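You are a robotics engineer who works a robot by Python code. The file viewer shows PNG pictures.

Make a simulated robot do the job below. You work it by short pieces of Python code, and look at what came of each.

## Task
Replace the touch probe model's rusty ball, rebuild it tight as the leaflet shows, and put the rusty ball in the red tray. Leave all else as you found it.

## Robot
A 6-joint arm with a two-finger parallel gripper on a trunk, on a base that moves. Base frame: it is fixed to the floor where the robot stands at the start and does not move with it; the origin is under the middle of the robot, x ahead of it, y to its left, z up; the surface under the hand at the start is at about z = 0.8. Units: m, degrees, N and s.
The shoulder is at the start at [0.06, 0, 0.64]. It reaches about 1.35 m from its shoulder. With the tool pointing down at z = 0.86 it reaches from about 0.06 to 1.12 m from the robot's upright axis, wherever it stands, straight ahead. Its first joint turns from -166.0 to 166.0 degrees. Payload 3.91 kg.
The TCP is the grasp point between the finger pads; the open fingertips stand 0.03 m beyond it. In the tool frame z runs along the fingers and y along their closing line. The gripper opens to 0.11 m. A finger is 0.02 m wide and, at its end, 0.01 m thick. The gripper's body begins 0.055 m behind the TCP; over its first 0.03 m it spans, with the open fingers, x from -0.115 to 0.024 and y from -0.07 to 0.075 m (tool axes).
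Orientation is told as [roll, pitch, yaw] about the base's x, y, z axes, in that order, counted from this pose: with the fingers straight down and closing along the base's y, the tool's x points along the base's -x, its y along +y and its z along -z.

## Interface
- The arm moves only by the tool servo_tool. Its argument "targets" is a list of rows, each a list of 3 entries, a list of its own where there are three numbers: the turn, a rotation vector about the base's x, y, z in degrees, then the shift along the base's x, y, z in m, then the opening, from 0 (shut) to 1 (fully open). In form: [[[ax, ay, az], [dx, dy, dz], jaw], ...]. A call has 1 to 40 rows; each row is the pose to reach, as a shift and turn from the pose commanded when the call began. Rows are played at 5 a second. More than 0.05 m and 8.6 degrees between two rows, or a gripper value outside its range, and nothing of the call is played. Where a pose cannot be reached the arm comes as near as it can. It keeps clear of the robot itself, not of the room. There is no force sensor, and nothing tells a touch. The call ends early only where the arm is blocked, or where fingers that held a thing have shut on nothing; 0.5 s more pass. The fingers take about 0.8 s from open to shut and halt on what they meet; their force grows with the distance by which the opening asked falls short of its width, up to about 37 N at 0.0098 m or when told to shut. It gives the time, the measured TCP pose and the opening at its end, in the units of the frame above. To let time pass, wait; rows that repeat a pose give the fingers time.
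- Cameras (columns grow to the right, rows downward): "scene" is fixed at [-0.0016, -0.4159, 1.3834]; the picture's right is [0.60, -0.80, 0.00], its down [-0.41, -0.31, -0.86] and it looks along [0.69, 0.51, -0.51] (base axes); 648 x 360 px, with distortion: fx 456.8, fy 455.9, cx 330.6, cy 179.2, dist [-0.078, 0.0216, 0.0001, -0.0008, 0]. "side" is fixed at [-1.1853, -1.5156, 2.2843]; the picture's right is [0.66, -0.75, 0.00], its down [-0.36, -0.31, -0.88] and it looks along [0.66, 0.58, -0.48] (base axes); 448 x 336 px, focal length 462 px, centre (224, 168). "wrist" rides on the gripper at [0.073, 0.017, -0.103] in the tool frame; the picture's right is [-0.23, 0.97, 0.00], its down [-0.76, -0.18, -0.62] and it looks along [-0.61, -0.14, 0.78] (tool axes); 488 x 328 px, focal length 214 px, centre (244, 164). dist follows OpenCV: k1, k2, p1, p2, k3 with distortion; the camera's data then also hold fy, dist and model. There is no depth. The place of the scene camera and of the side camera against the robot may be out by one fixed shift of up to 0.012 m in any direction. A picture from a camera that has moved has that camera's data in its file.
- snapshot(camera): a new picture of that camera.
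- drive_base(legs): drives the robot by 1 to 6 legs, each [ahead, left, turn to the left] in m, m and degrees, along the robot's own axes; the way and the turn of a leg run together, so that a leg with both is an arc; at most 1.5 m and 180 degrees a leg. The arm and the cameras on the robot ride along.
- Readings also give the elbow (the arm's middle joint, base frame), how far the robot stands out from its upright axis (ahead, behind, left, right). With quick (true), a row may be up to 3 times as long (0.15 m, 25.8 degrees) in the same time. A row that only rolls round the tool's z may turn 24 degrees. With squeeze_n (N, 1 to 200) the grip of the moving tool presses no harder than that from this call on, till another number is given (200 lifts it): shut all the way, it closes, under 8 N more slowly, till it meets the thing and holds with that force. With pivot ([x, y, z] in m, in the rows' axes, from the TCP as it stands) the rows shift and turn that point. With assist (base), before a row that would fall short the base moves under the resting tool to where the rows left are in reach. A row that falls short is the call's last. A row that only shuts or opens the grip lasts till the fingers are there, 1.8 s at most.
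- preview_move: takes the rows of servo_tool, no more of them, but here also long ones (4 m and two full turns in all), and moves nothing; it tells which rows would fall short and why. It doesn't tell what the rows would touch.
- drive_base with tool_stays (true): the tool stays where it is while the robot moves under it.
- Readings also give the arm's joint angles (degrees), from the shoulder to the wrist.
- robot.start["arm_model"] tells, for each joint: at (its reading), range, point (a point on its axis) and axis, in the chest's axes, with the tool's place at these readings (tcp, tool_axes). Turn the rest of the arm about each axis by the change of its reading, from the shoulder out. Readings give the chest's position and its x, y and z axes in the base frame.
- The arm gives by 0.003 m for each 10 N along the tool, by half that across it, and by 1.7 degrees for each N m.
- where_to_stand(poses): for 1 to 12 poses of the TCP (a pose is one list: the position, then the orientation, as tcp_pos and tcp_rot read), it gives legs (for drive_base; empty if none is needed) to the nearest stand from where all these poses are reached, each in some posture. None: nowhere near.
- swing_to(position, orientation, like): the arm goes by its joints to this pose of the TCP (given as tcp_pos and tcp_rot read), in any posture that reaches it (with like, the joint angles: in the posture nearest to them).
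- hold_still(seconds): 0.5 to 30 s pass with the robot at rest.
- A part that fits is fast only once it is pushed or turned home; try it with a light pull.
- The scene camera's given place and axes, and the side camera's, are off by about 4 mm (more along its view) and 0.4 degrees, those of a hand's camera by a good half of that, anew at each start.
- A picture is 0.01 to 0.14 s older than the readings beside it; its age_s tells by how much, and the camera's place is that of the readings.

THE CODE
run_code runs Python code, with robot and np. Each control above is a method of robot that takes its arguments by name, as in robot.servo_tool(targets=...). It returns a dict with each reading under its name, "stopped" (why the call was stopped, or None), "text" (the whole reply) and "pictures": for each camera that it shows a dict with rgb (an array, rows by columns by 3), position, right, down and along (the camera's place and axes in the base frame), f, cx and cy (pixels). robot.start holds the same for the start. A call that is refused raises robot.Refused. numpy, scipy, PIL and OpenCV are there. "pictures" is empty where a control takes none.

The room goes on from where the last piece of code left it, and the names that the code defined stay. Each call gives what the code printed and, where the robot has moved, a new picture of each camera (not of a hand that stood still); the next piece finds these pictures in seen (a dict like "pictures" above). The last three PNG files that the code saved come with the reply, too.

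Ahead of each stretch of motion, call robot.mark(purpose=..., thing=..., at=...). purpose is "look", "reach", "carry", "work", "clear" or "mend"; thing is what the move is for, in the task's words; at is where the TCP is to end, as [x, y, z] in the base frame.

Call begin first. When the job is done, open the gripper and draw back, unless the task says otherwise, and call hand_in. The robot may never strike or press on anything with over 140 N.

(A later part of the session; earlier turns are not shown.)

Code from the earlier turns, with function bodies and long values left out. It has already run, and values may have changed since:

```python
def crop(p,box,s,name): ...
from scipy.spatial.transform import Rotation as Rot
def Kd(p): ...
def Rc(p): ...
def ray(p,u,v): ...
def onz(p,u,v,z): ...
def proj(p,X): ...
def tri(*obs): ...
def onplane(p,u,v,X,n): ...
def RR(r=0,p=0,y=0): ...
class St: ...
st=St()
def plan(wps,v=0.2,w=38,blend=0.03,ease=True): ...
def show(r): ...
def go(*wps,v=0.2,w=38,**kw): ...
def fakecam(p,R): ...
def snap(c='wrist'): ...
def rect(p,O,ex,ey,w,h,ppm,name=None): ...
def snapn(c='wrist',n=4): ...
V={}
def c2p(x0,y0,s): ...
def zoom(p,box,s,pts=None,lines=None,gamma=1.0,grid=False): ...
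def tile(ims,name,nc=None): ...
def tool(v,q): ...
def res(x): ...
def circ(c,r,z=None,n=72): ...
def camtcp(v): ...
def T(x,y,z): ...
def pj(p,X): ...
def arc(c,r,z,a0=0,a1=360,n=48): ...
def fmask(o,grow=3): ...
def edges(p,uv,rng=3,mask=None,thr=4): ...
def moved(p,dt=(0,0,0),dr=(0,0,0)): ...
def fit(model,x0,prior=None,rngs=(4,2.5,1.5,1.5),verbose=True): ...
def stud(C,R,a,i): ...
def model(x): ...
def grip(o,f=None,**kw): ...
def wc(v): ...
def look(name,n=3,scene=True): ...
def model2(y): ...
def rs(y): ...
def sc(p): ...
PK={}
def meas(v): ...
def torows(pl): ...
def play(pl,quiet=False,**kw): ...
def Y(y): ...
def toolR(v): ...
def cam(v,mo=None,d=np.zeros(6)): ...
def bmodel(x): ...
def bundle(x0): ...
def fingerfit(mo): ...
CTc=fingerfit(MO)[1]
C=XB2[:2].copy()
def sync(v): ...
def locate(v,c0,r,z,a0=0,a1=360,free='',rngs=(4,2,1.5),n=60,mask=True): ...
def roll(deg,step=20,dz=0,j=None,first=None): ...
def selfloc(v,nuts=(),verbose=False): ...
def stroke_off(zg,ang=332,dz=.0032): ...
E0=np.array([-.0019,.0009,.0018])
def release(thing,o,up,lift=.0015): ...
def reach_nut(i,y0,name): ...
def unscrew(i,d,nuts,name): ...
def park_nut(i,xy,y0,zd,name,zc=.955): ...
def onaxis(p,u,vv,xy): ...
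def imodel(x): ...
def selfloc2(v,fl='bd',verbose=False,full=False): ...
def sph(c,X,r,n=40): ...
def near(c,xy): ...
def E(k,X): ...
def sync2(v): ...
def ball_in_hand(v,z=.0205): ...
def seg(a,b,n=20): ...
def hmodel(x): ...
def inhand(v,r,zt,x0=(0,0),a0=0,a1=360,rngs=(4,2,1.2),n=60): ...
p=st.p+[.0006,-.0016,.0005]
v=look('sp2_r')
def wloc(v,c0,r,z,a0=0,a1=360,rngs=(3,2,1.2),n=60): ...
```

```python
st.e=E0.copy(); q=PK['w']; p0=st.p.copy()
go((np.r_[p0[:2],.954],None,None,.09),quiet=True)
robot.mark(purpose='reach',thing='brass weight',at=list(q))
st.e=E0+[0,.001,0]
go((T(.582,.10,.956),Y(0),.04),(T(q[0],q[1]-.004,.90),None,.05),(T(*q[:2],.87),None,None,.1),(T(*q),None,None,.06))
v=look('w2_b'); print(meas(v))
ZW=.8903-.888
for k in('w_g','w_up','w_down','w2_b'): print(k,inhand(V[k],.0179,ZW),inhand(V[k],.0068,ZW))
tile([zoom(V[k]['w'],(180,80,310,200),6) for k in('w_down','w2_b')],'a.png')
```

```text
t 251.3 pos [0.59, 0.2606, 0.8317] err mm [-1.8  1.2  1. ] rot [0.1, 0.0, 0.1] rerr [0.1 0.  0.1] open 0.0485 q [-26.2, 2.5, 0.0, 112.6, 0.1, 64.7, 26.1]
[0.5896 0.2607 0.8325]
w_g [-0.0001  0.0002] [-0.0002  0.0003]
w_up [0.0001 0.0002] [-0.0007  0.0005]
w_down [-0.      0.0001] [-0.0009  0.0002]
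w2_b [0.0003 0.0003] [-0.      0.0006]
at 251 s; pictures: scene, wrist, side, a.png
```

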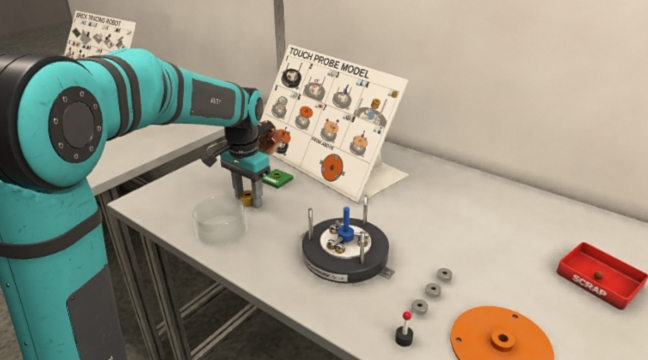

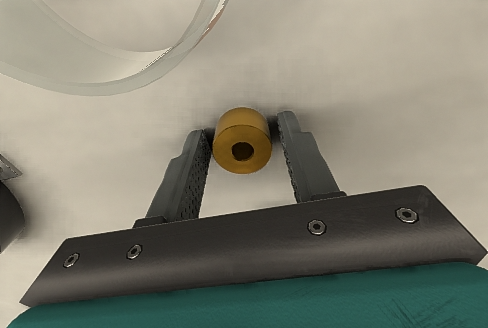

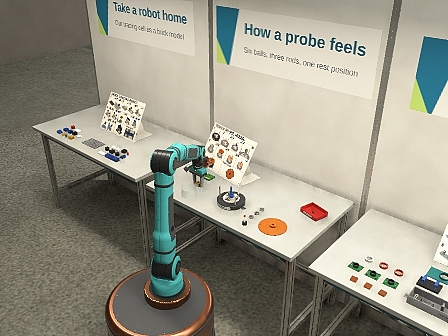

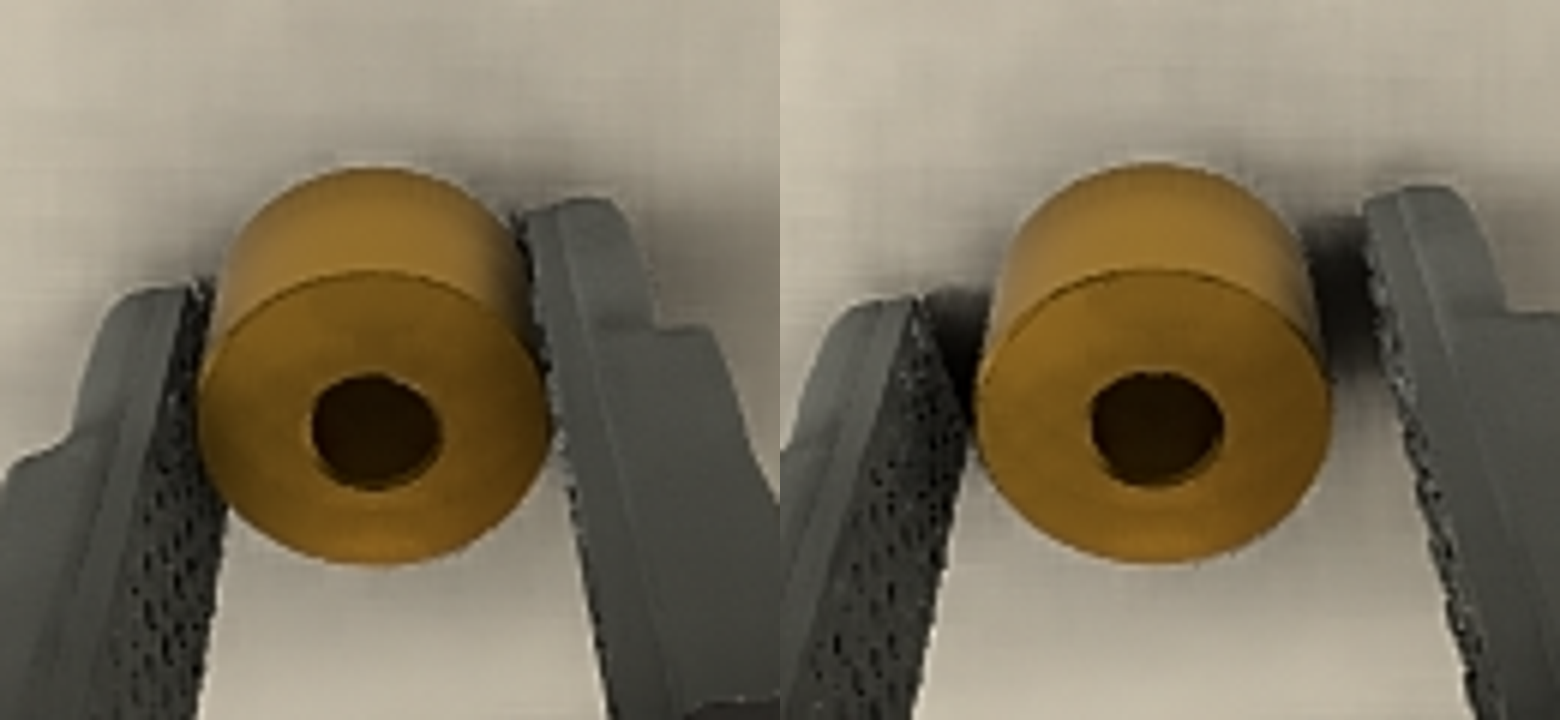

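```python
grip(0,25); p=st.p.copy()
v=look('w2_g'); print(meas(v),inhand(v,.0179,ZW))
assert .033<v['o']<.038
robot.mark(purpose='carry',thing='brass weight',at=[*C,0.8905])
st.e=E0.copy()
go((p+[0,0,.012],None,None,.05),(np.r_[p[:2],.89],None,None,.15),(T(.583,.13,.962),None,None),(T(*C,.962),None,None,.16),(T(*C,.948),None,None,.03))
v=look('w2_h'); print(meas(v),selfloc2(v),inhand(v,.0179,ZW))
tile([zoom(v['w'],(170,30,320,200),4.5),zoom(v['s'],(322,180,372,240),12.7)],'a.png')
```

```text
t 252.2 pos [0.5905, 0.2604, 0.8319] err mm [-1.3  1.   1.2] rot [0.0, 0.1, 0.1] rerr [-0.   0.1  0.1] open 0.0355 q [-26.2, 2.6, 0.0, 112.5, 0.0, 64.9, 26.1]
[0.5908 0.2607 0.8323] [0.0004 0.0001]
t 256.0 pos [0.5758, -0.0229, 0.946] err mm [-1.6  0.5 -0.2] rot [-0.1, 0.0, 0.1] rerr [-0.1 -0.   0.1] open 0.0355 q [2.4, -7.3, 0.0, 110.5, -0.1, 76.7, -2.4]
[ 0.5757 -0.0223  0.9474] [ 0.5758 -0.0212  0.9478] [0.0005 0.0002]
at 256 s; pictures: scene, wrist, side, a.png
```

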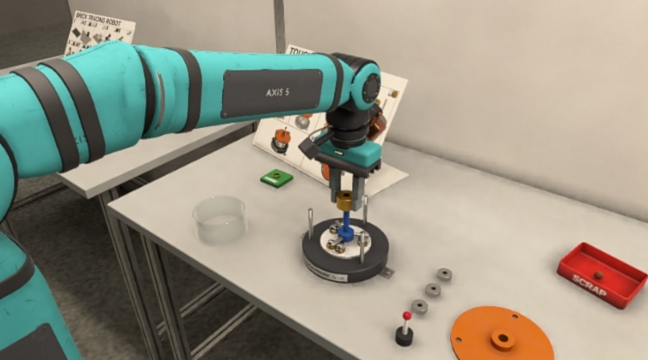

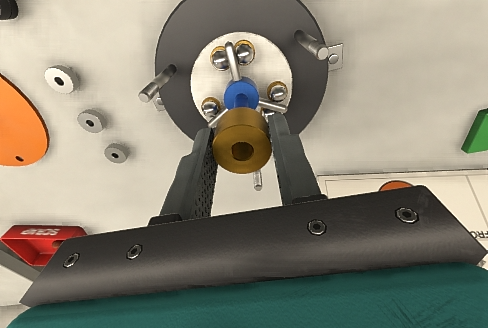

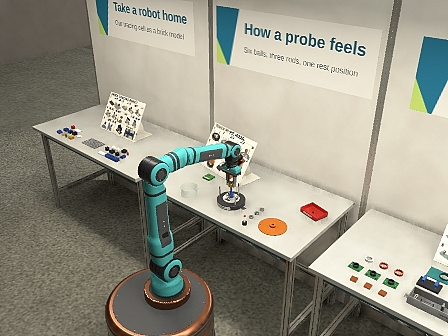

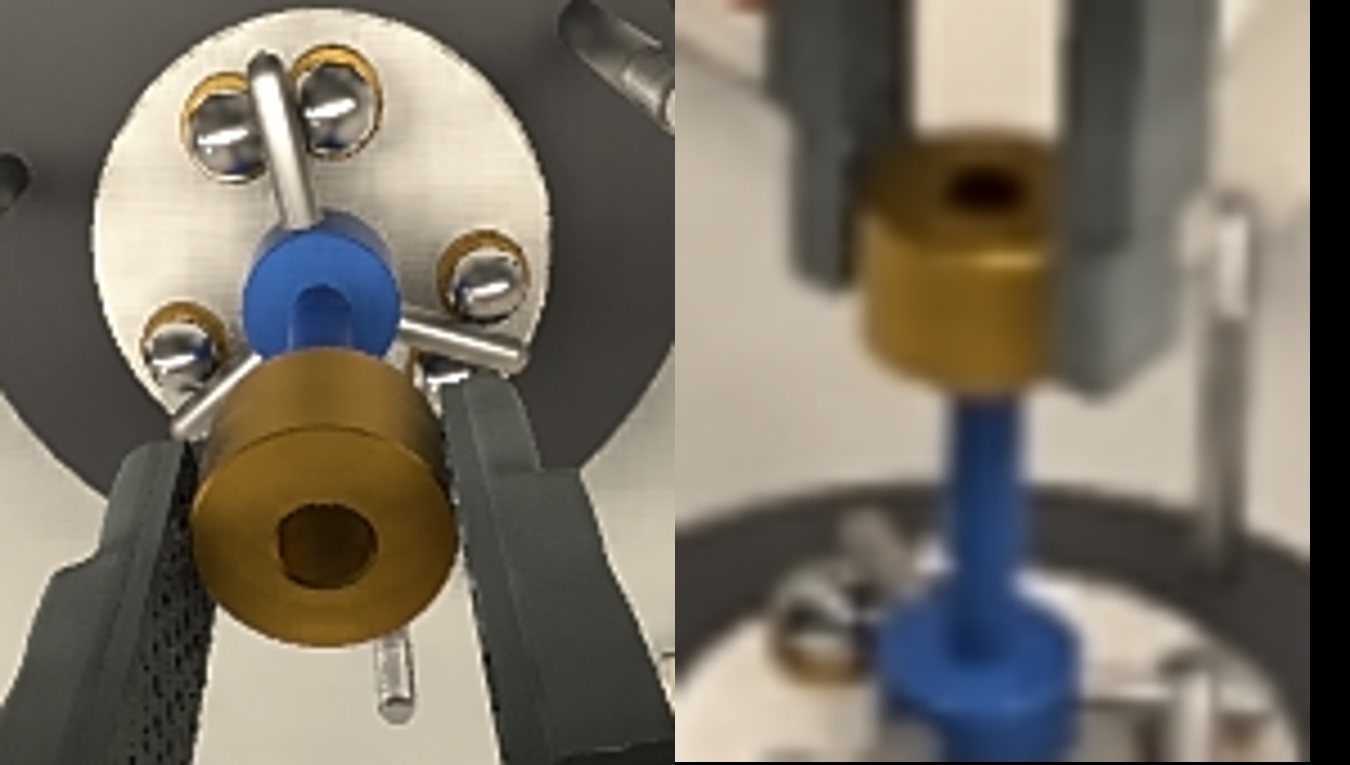

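```python
p=st.p+[0,-.0011,0]
go((p+[0,0,-.002],None,None,.01),(p+[0,0,-.012],None,None,.015))
v=look('w2_i'); print(meas(v),selfloc2(v),v['ps']-st.p,inhand(v,.0179,ZW))
tile([zoom(v['w'],(170,30,320,200),4.5),zoom(v['s'],(322,180,372,240),12.7)],'a.png')
```

```text
t 257.7 pos [0.5774, -0.0232, 0.9357] err mm [0.  1.3 1.5] rot [-0.1, 0.0, 0.1] rerr [-0.1 -0.   0.1] open 0.0355 q [2.6, -7.1, 0.0, 111.5, -0.1, 75.5, -2.6]
[ 0.5768 -0.0233  0.9362] [ 0.5762 -0.0231  0.9365] [-0.0012  0.0014  0.0023] [0.0005 0.0001]
at 258 s; pictures: scene, wrist, side, a.png
```

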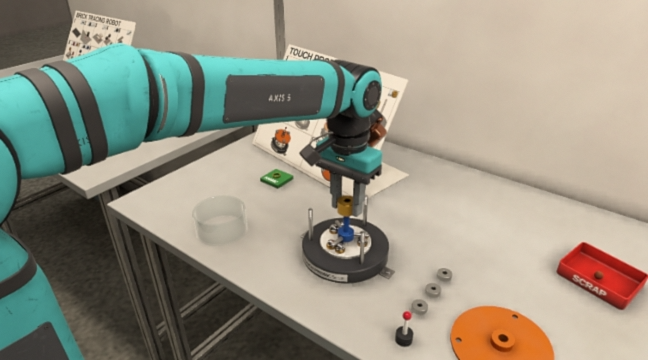

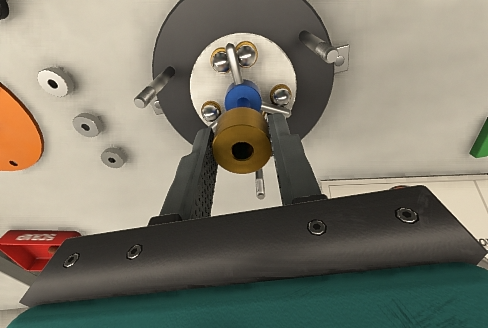

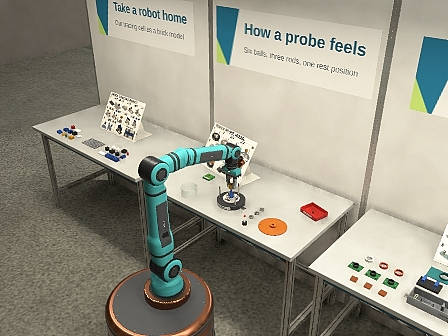

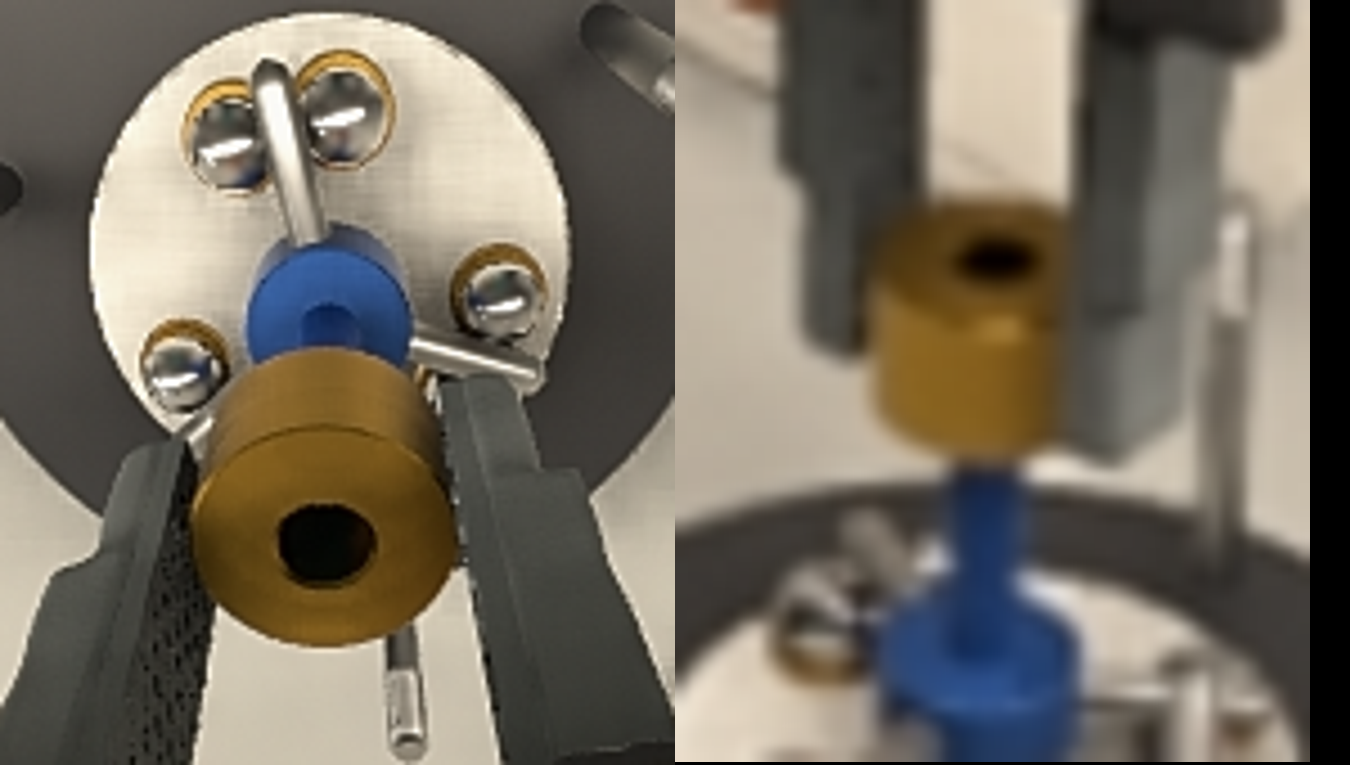

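```python
st.e=np.array([-.0017,.0012,.0021])
go((T(.5758,-.0226,.899),None,None,.03),(T(.5758,-.0226,.8902),None,None,.018))
v=look('w2_d'); print(meas(v),selfloc2(v),v['ps']-st.p,inhand(v,.0179,ZW))
tile([zoom(V[k]['w'],(170,30,320,200),5) for k in('w_g','w2_d')],'a.png')
```

```text
t 260.1 pos [0.5752, -0.0237, 0.89] err mm [-2.3  0.1  1.9] rot [-0.1, 0.0, 0.1] rerr [-0.1 -0.   0.1] open 0.0355 q [2.6, -6.3, 0.0, 115.5, -0.1, 70.6, -2.6]
[ 0.5756 -0.0239  0.8906] [ 0.5754 -0.023   0.8909] [-0.0021  0.0008  0.0028] [0.0005 0.0001]
at 260 s; pictures: scene, wrist, side, a.png
```

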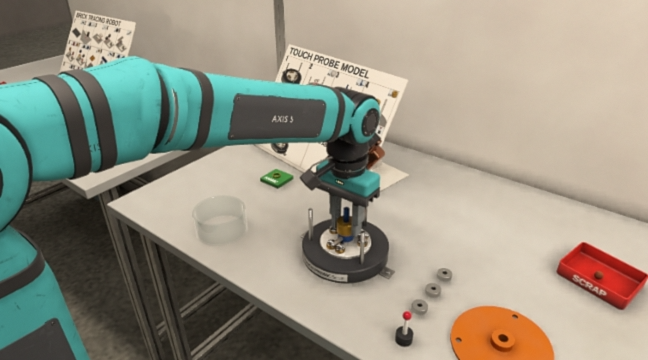

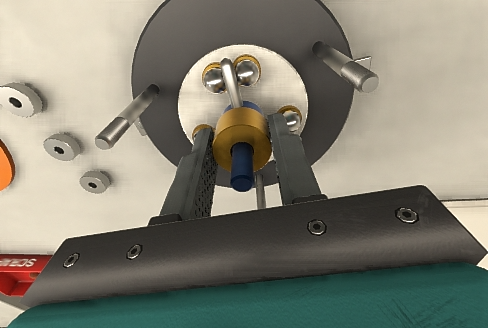

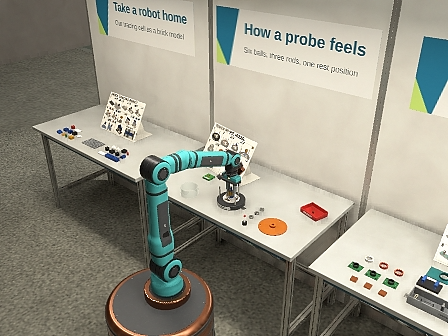

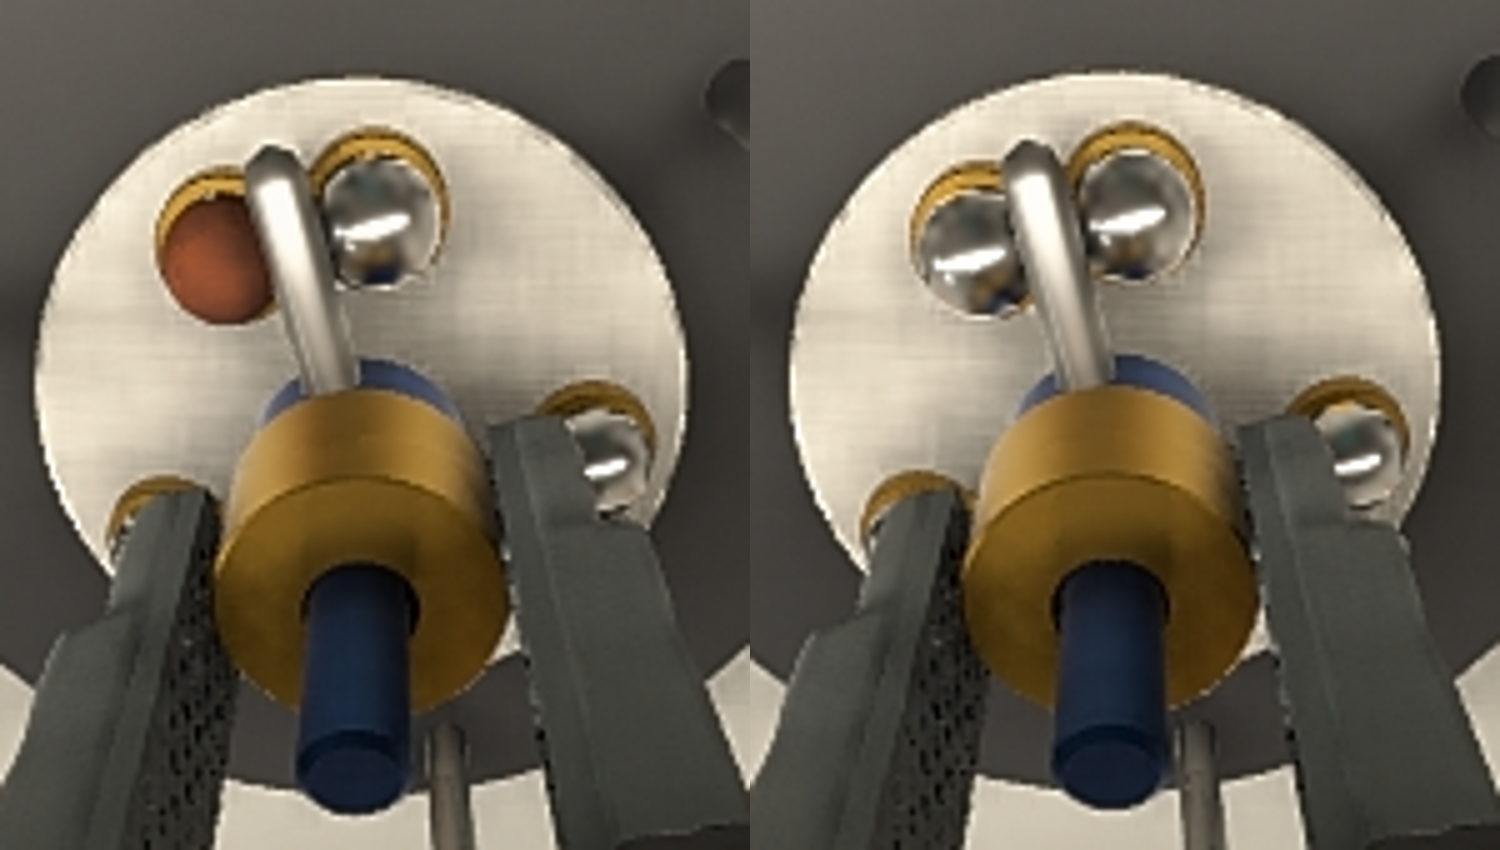

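```python
robot.mark(purpose='clear',thing='brass weight',at=[*C,0.955])
p=st.p+[.0002,.0002,-.0003]
play([(p,st.R,st.j),(p,st.R,.05/.11)],quiet=True)
v=look('w2_r'); selfloc2(v)
for k in('w_b','w2_r'): print(k,wloc(V[k],C,.0179,.888),wloc(V[k],C,.0059,.9161,-85,85,rngs=(1.5,1)))
go((np.r_[p[:2],.954],None,None,.09),quiet=True)
q=PK['tube']; st.e=np.array([-.001,.0012,.0016])
robot.mark(purpose='reach',thing='clear tube',at=list(q))
go((T(.51,.12,.955),None,.03),(T(*q[:2],.925),None,.02),(T(*q[:2],.89),None,None,.08),(T(*q),None,.016,.04))
v=look('tube2_b'); print(meas(v))
ZTU=.8943-.8912
for k in('tube_g','tube_up','tube_down','tube2_b'): print(k,inhand(V[k],.054,ZTU,(0,.0515),n=160,rngs=(3,2,1.2)),inhand(V[k],.0495,ZTU,(0,.0515),n=160,rngs=(3,2,1.2)))
tile([zoom(V[k]['w'],(200,0,450,210),3.6) for k in('tube_down','tube2_b')],'a.png')
tile([zoom(V[k]['w'],(170,30,320,200),5) for k in('w_b','w2_r')],'b.png')
```

```text
w_b [ 0.5751 -0.0228] [ 0.5754 -0.0226]
w2_r [ 0.575  -0.0229] [ 0.5753 -0.0227]
t 265.4 pos [0.4816, 0.1797, 0.8646] err mm [-1.   0.7  1.5] rot [0.0, -0.2, 0.0] rerr [ 0.  -0.2  0. ] open 0.0165 q [-23.2, -11.2, 0.0, 122.9, -0.1, 68.0, 23.2]
[0.4818 0.1802 0.8652]
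tube_g [0.0011 0.0506] [0.0008 0.0505]
tube_up [0.0014 0.0504] [0.0013 0.0503]
tube_down [0.0013 0.0504] [0.001  0.0506]
tube2_b [0.0014 0.0516] [0.0014 0.0513]
at 265 s; pictures: scene, wrist, side, a.png, b.png
```

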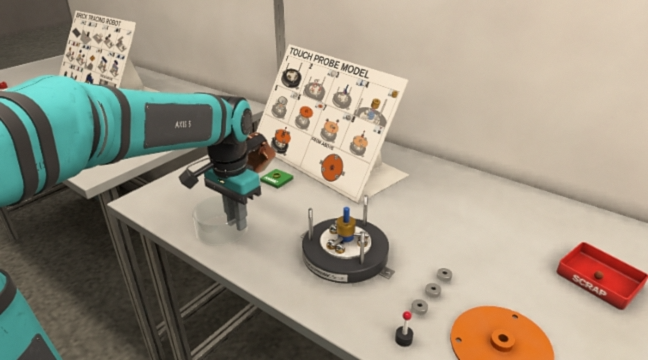

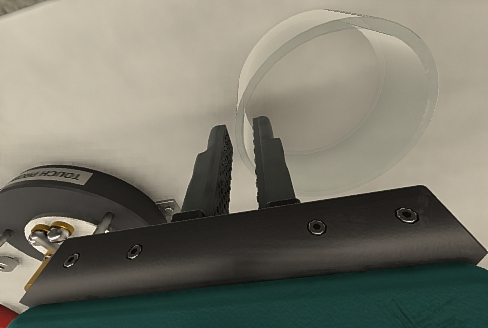

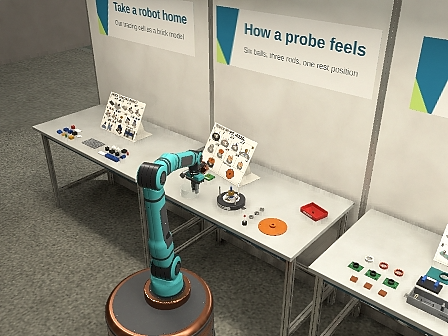

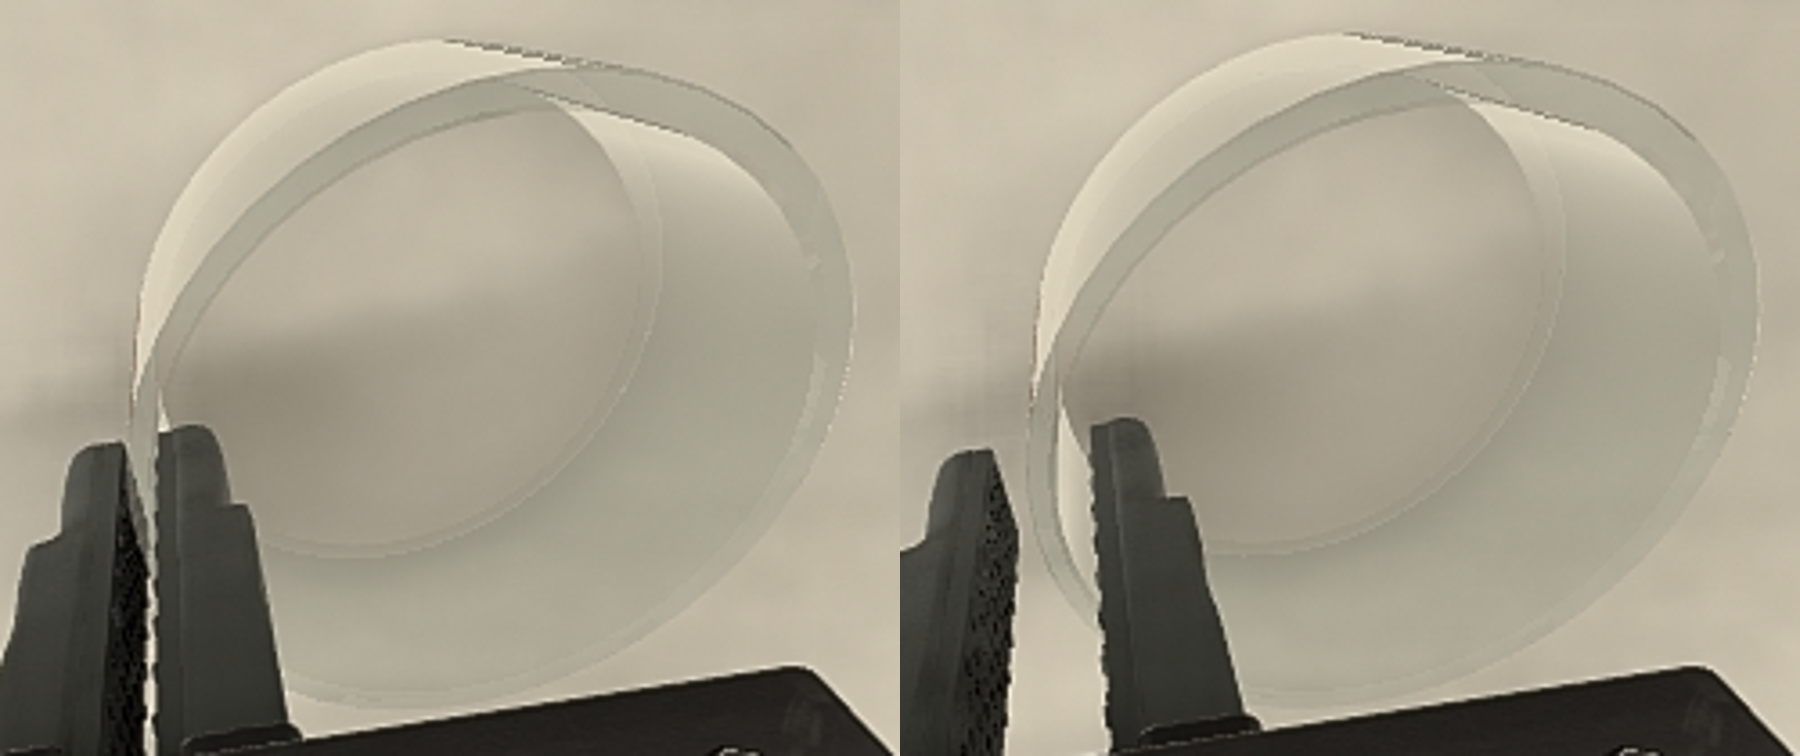

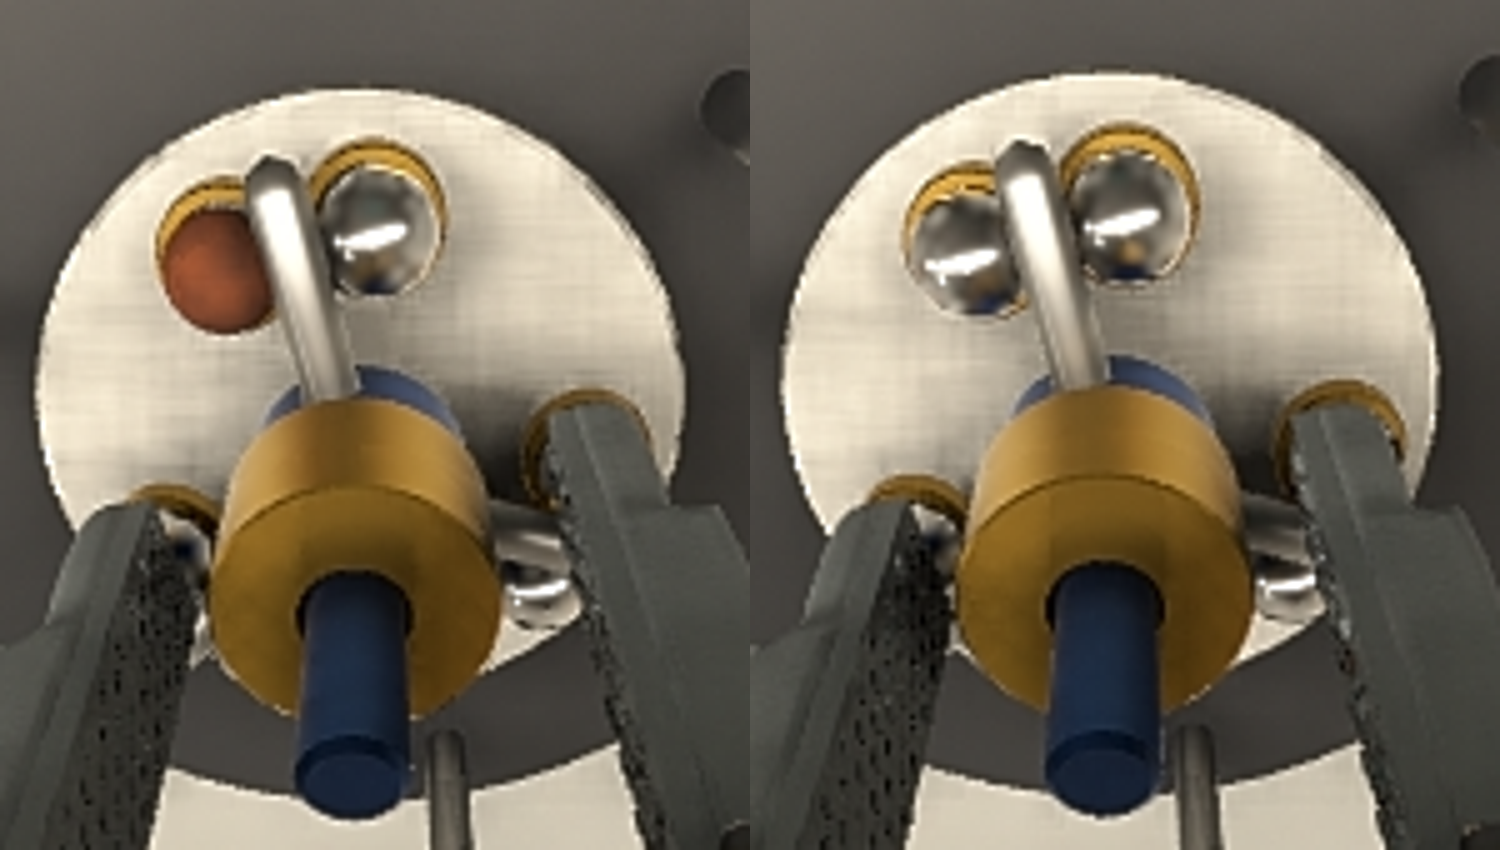

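```python
TG=selfloc2(V['tube_g'],'b',True); print('orig',TG,meas(V['tube_g']),toolR(V['tube_g']).as_rotvec(degrees=True))
p=st.p+[0,.0004,-.0003]
play([(p,st.R,st.j),(p,st.R,0)],squeeze_n=25)
v=look('tube2_g'); print(meas(v))
assert .003<v['o']<.007
def tubefit(v):
    def m(x):
        M=Rot.from_rotvec([x[3],x[4],0]).as_matrix(); f=lambda X: pj(CTc,X@M.T+x[:3])
        return [(v['c'],f(arc((0,0),.054,0,n=160)),v['m']),(v['c'],f(arc((0,0),.0498,0,n=160)),v['m']),(v['c'],f(arc((0,0),.054,.054,-80,20,n=60)),v['m'])]
    x,sd=fit(m,[.001,.051,ZTU,0,0],lambda x:np.r_[(x[2]-ZTU)/.001,x[3:]/.02],rngs=(3,2,1.2),verbose=False)
    return x,x[:3]+Rot.from_rotvec([x[3],x[4],0]).apply([0,0,.054])
for k in('tube_g','tube_up','tube_down','tube2_g'): print(k,*tubefit(V[k]))
robot.mark(purpose='carry',thing='clear tube',at=list(TG))
st.e=np.array([-.0017,.0015,.0016])
go((p+[0,0,.012],None,None,.05),(np.r_[p[:2],.955],None,None,.15),(T(.495,.14,.995),None,None),(T(*TG[:2],.995),Y(-.15),None,.16),(T(*TG[:2],.96),None,None,.06),(T(*TG[:2],.926),None,None,.05))
v=look('tube2_h'); print(meas(v),selfloc2(v,'b'),*tubefit(v))
tile([zoom(V[k]['w'],(190,0,450,210),3.6) for k in('tube_g','tube2_h')],'a.png')
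```

```text
n [0, 0, 22, 74] med [None, None, 0.26, 0.15]
orig [ 0.5753 -0.075   0.8949] [ 0.5757 -0.0756  0.8941] [-0.103   0.1042 -0.1475]
t 266.3 pos [0.4807, 0.1799, 0.8631] err mm [-1.9  0.5  0.3] rot [0.0, -0.1, 0.0] rerr [ 0.  -0.1  0. ] open 0.0047 q [-23.3, -11.2, 0.0, 122.9, -0.1, 68.0, 23.2]
[0.4811 0.1805 0.8645]
tube_g [ 0.0003  0.0519  0.0051 -0.0055 -0.0111] [-0.0003  0.0522  0.0591]
tube_up [ 0.0004  0.0518  0.0049 -0.0021 -0.0026] [0.0002 0.0519 0.0589]
tube_down [ 0.0004  0.0517  0.0049 -0.0034 -0.0038] [0.0002 0.0519 0.0589]
tube2_g [ 0.0004  0.0516  0.0043 -0.0045 -0.0005] [0.0004 0.0519 0.0583]
t 271.0 pos [0.5754, -0.0761, 0.9267] err mm [-1.6  0.4  2.3] rot [-0.1, -0.1, 0.1] rerr [-0.1  -0.1   0.25] open 0.0047 q [8.4, -6.5, 0.0, 111.9, -0.1, 74.4, -8.5]
[ 0.576  -0.0761  0.9268] [ 0.5764 -0.076   0.927 ] [ 0.0002  0.0518  0.0049 -0.0019 -0.0075] [-0.0002  0.0519  0.0589]
at 271 s; pictures: scene, wrist, side, a.png
```

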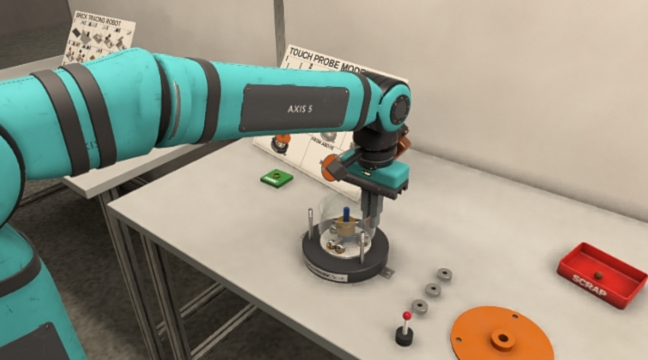

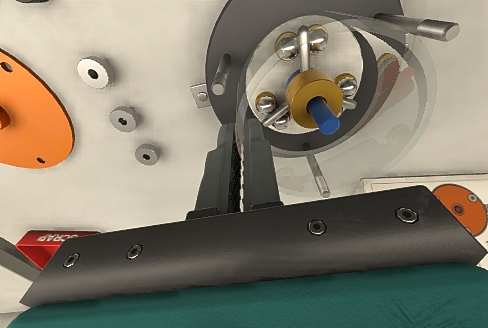

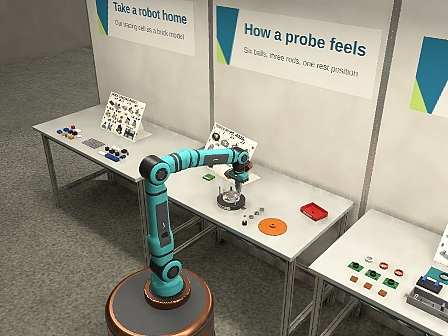

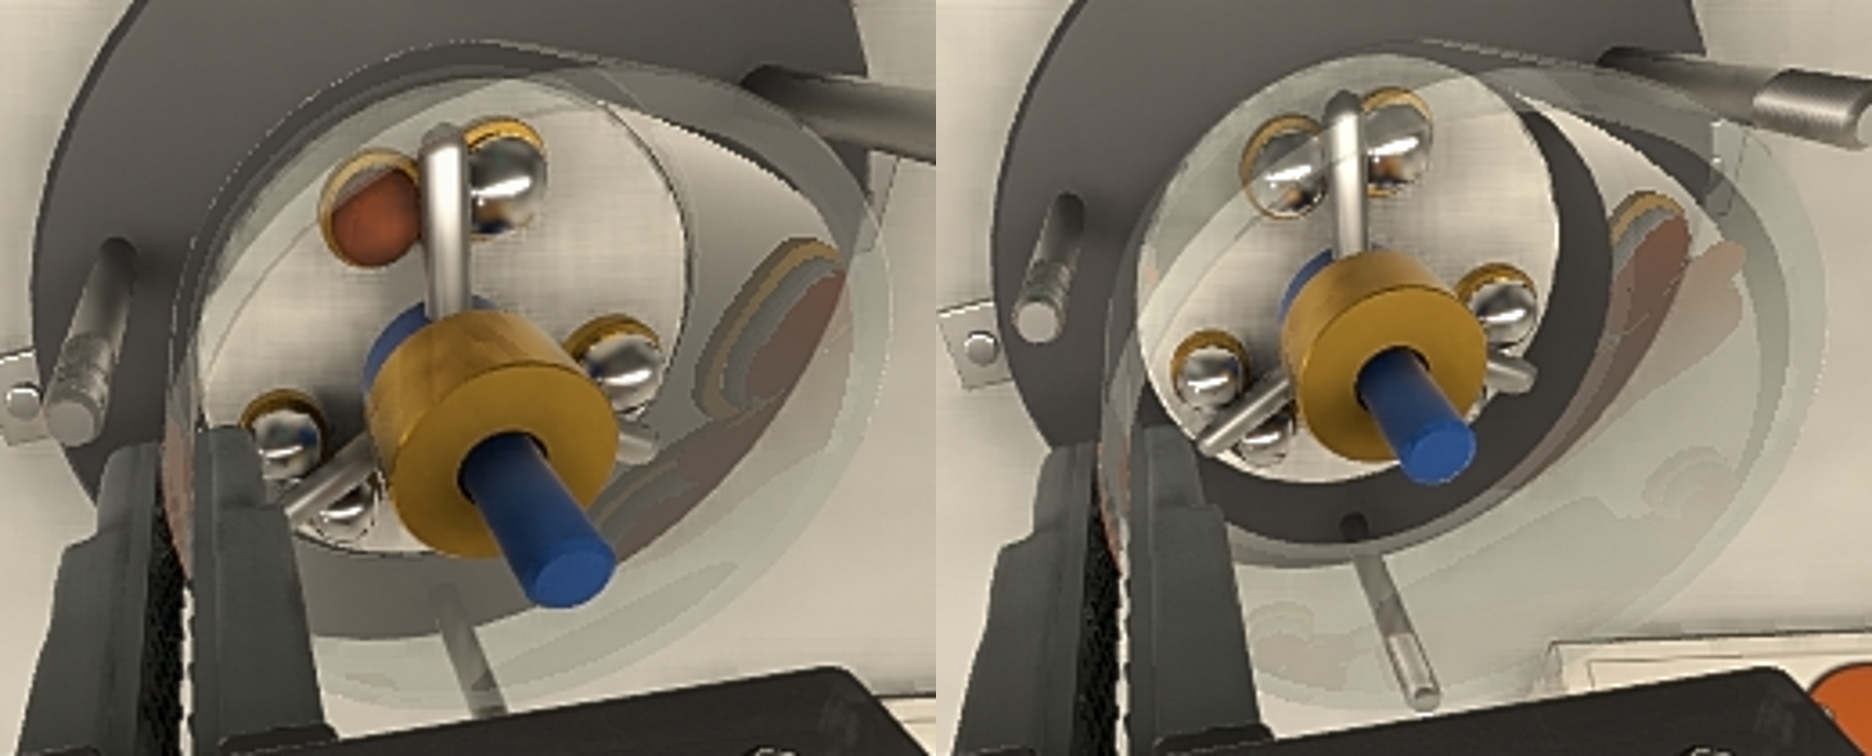

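```python
TT=np.array([.5756,-.0746])
p=st.p+[-.0005,.0011,0]
go((p+[0,0,-.003],None,None,.012),(p+[0,0,-.0235],None,None,.025))
v=look('tube2_h2'); print(meas(v),selfloc2(v,'b'),v['ps'][:2]-TT,v['ps']-st.p)
tile([zoom(V[k]['w'],(190,0,450,210),3.6) for k in('tube_g','tube2_h2')],'a.png')
```

```text
t 272.7 pos [0.5753, -0.0765, 0.9025] err mm [-1.2 -1.1  1.6] rot [-0.1, -0.1, 0.1] rerr [-0.1  -0.1   0.25] open 0.0047 q [8.3, -6.1, 0.0, 114.0, -0.1, 71.9, -8.4]
[ 0.5756 -0.0759  0.903 ] [ 0.5759 -0.0751  0.9033] [ 0.0003 -0.0005] [-0.0006  0.0003  0.0024]
at 273 s; pictures: scene, wrist, side, a.png
```

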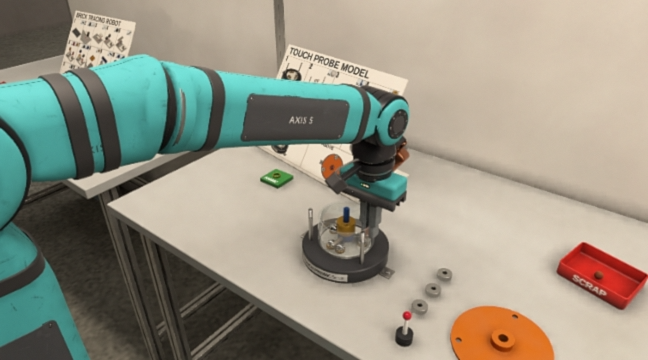

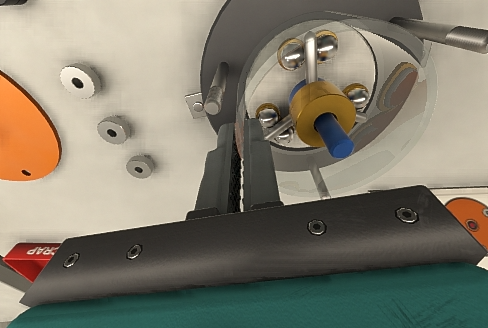

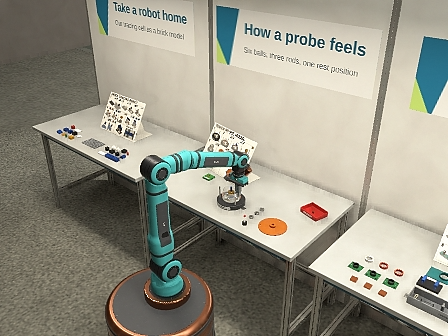

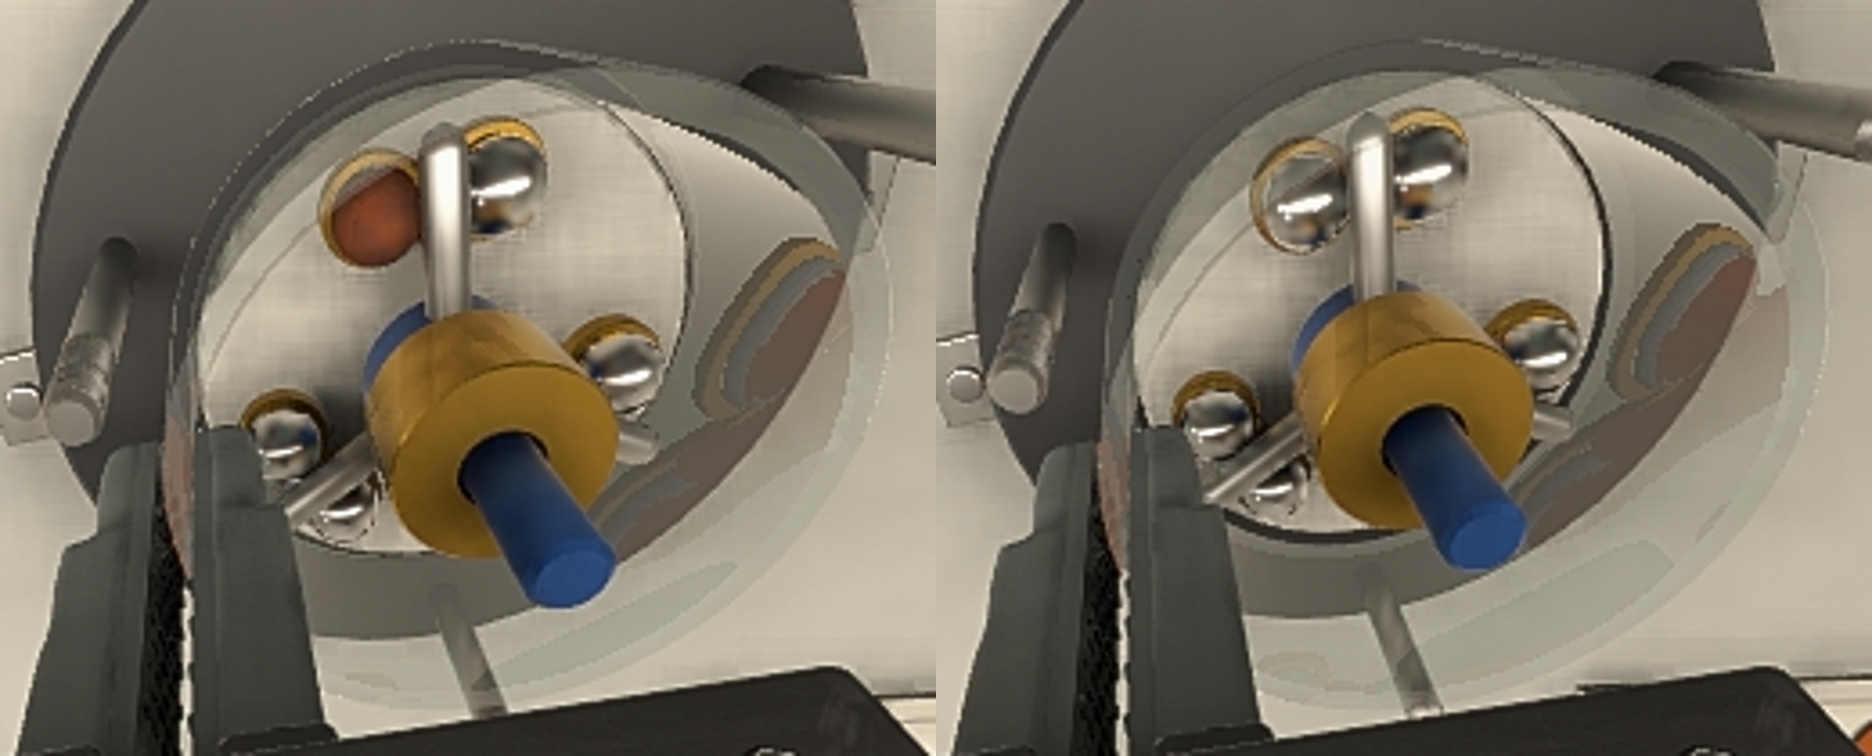

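```python
go((st.p+[-.0001,.0002,-.0098],None,None),v=.014)
v=look('tube2_d'); print(meas(v),selfloc2(v,'b'),v['ps'][:2]-TT,v['ps']-st.p,*tubefit(v))
tile([zoom(V[k]['w'],(190,0,450,210),3.6) for k in('tube_g','tube2_d')],'a.png')
```

```text
t 274.1 pos [0.5745, -0.0746, 0.8948] err mm [-1.9  0.6  3.7] rot [0.0, -0.2, -0.1] rerr [-0.   -0.2   0.05] open 0.0047 q [8.3, -6.0, 0.0, 114.9, 0.1, 70.8, -8.3]
[ 0.5743 -0.0749  0.8945] [ 0.5747 -0.0746  0.8944] [-0.0009  0.    ] [-0.0017  0.0007  0.0033] [ 0.0001  0.0518  0.0048 -0.0065 -0.0078] [-0.0003  0.0522  0.0588]
at 274 s; pictures: scene, wrist, side, a.png
```

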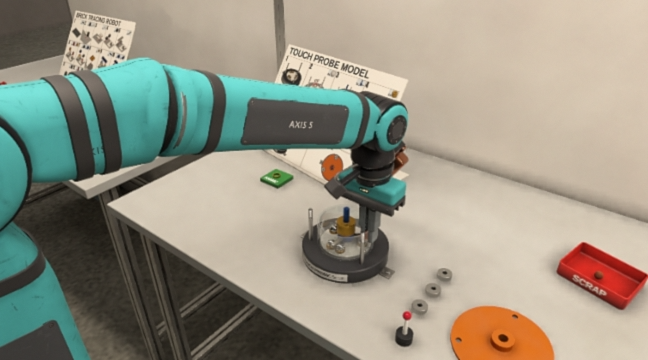

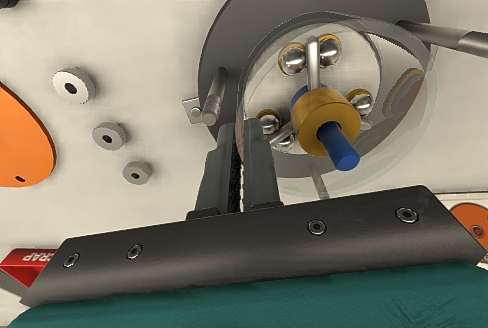

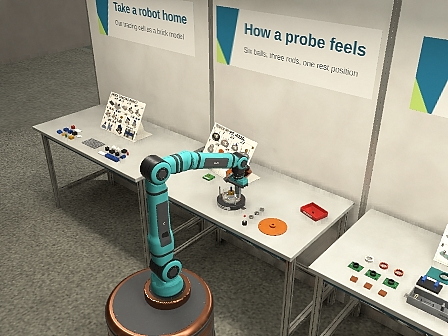

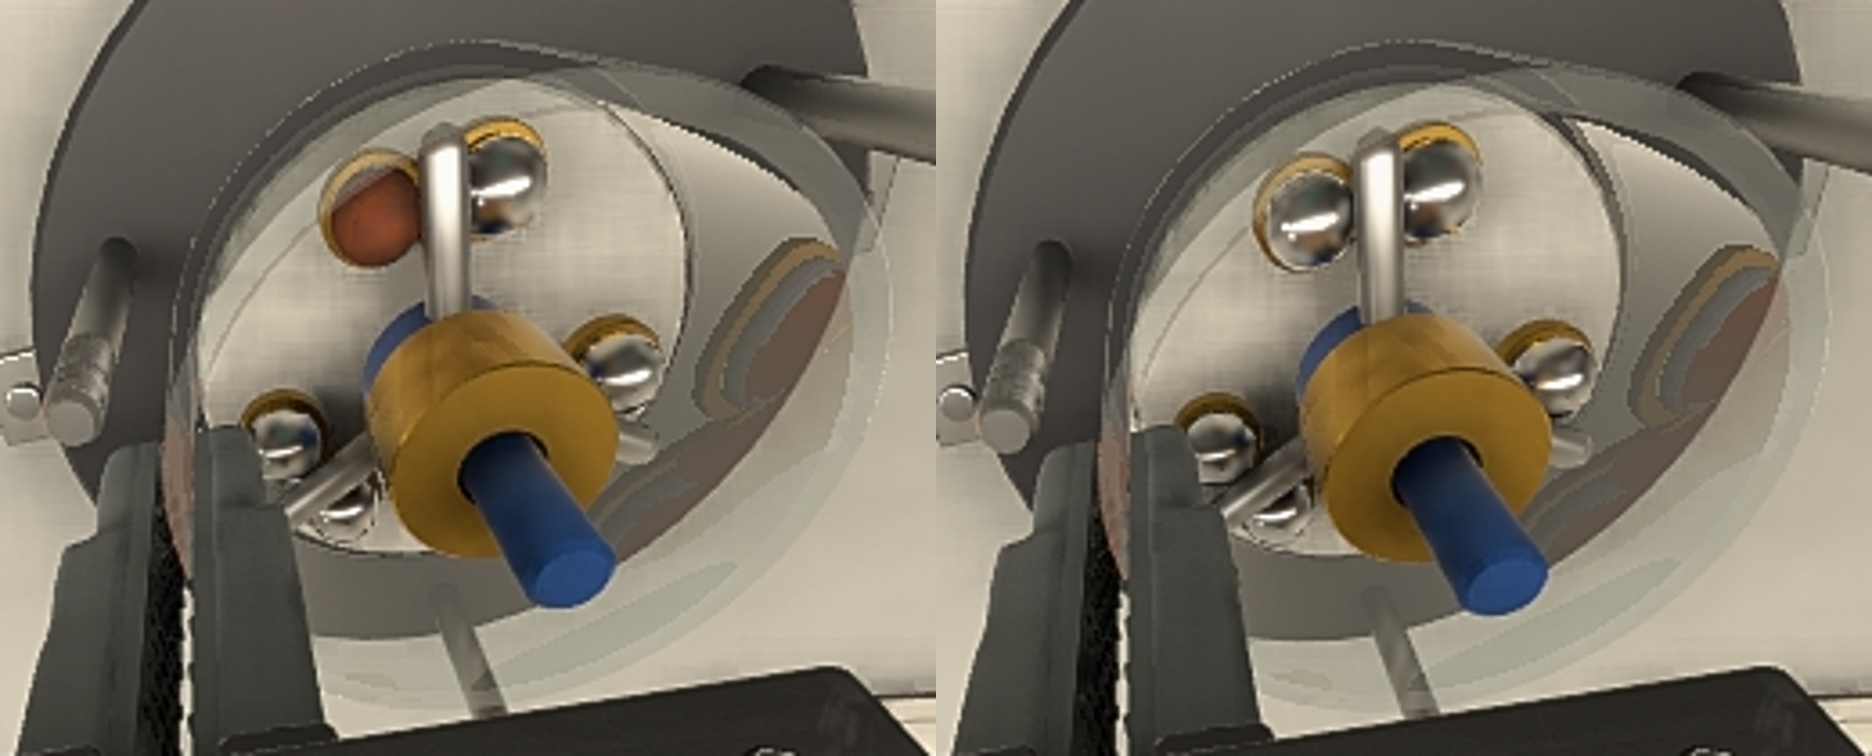

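```python
release('clear tube',.019,.055,lift=.0005)
go((np.r_[st.p[:2],.92],None,None,.06),(np.r_[st.p[:2],.949],None,None,.1),quiet=True)
v=look('tube2_out'); selfloc2(v,'b')
for k in('tube_a','tube2_out'): print(k,wloc(V[k],C,.0179,.888),wloc(V[k],C,.0059,.9161,-50,120,rngs=(1.5,1)),wloc(V[k],C,.054,.8905,n=160))
q=PK['lid']; st.e=np.array([-.0018,.0005,.0018])
robot.mark(purpose='reach',thing='lid',at=list(q))
go((T(.565,-.17,.952),Y(0),.035),(T(q[0],q[1]+.005,.90),None,.05),(T(*q[:2],.865),None,None,.1),(T(*q[:2],q[2]+.0003),None,None,.05))
v=look('lid2_b'); print(meas(v))
def lidfit(v):
    def m(x):
        M=Rot.from_rotvec(x[3:6]).as_matrix(); f=lambda X: (v['c'],pj(CTc,X@M.T+x[:3]),v['m'])
        return [f(arc((0,0),.08,0.0008,n=200)),f(arc((0,0),.0176,-.0104))]+[f(arc(stud((0,0),.068,np.pi,i),.0048,0,n=30)) for i in range(3)]
    x,sd=fit(m,[0,0,.0251,0,0,-.005],lambda x:np.r_[(x[2]-.0251)/.002,x[3:5]/.01],rngs=(3,2,1.2),verbose=False)
    return np.r_[x[:3]*1000,np.degrees(x[3:])].round(2)
for k in('lid_g','lid_up','lid_down','lid2_b'): print(k,lidfit(V[k]))
tile([zoom(V[k]['w'],(220,0,400,160),5) for k in('tube_a','tube2_out')],'a.png')
tile([zoom(V[k]['w'],(100,0,400,220),3) for k in('lid_down','lid2_b')],'b.png')
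```

```text
tube_a [ 0.5749 -0.0227] [ 0.5749 -0.0225] [ 0.5749 -0.0227]
tube2_out [ 0.5749 -0.0227] [ 0.5751 -0.0226] [ 0.5743 -0.0228]
t 280.1 pos [0.5412, -0.3503, 0.8372] err mm [-1.2  0.4  1.9] rot [0.0, 0.1, -0.2] rerr [ 0.   0.1 -0.2] open 0.0483 q [36.1, 2.8, 0.0, 111.8, 0.0, 65.3, -36.0]
[ 0.5405 -0.3504  0.8373]
lid_g [ 0.37  0.22 25.24  0.01 -0.28 -0.33]
lid_up [ 0.35  0.23 25.34  0.01 -0.19 -0.13]
lid_down [ 0.34  0.23 25.27  0.03 -0.26 -0.15]
lid2_b [ 0.03 -1.06 24.87  0.01 -0.31 -0.42]
at 280 s; pictures: scene, wrist, side, a.png, b.png
```

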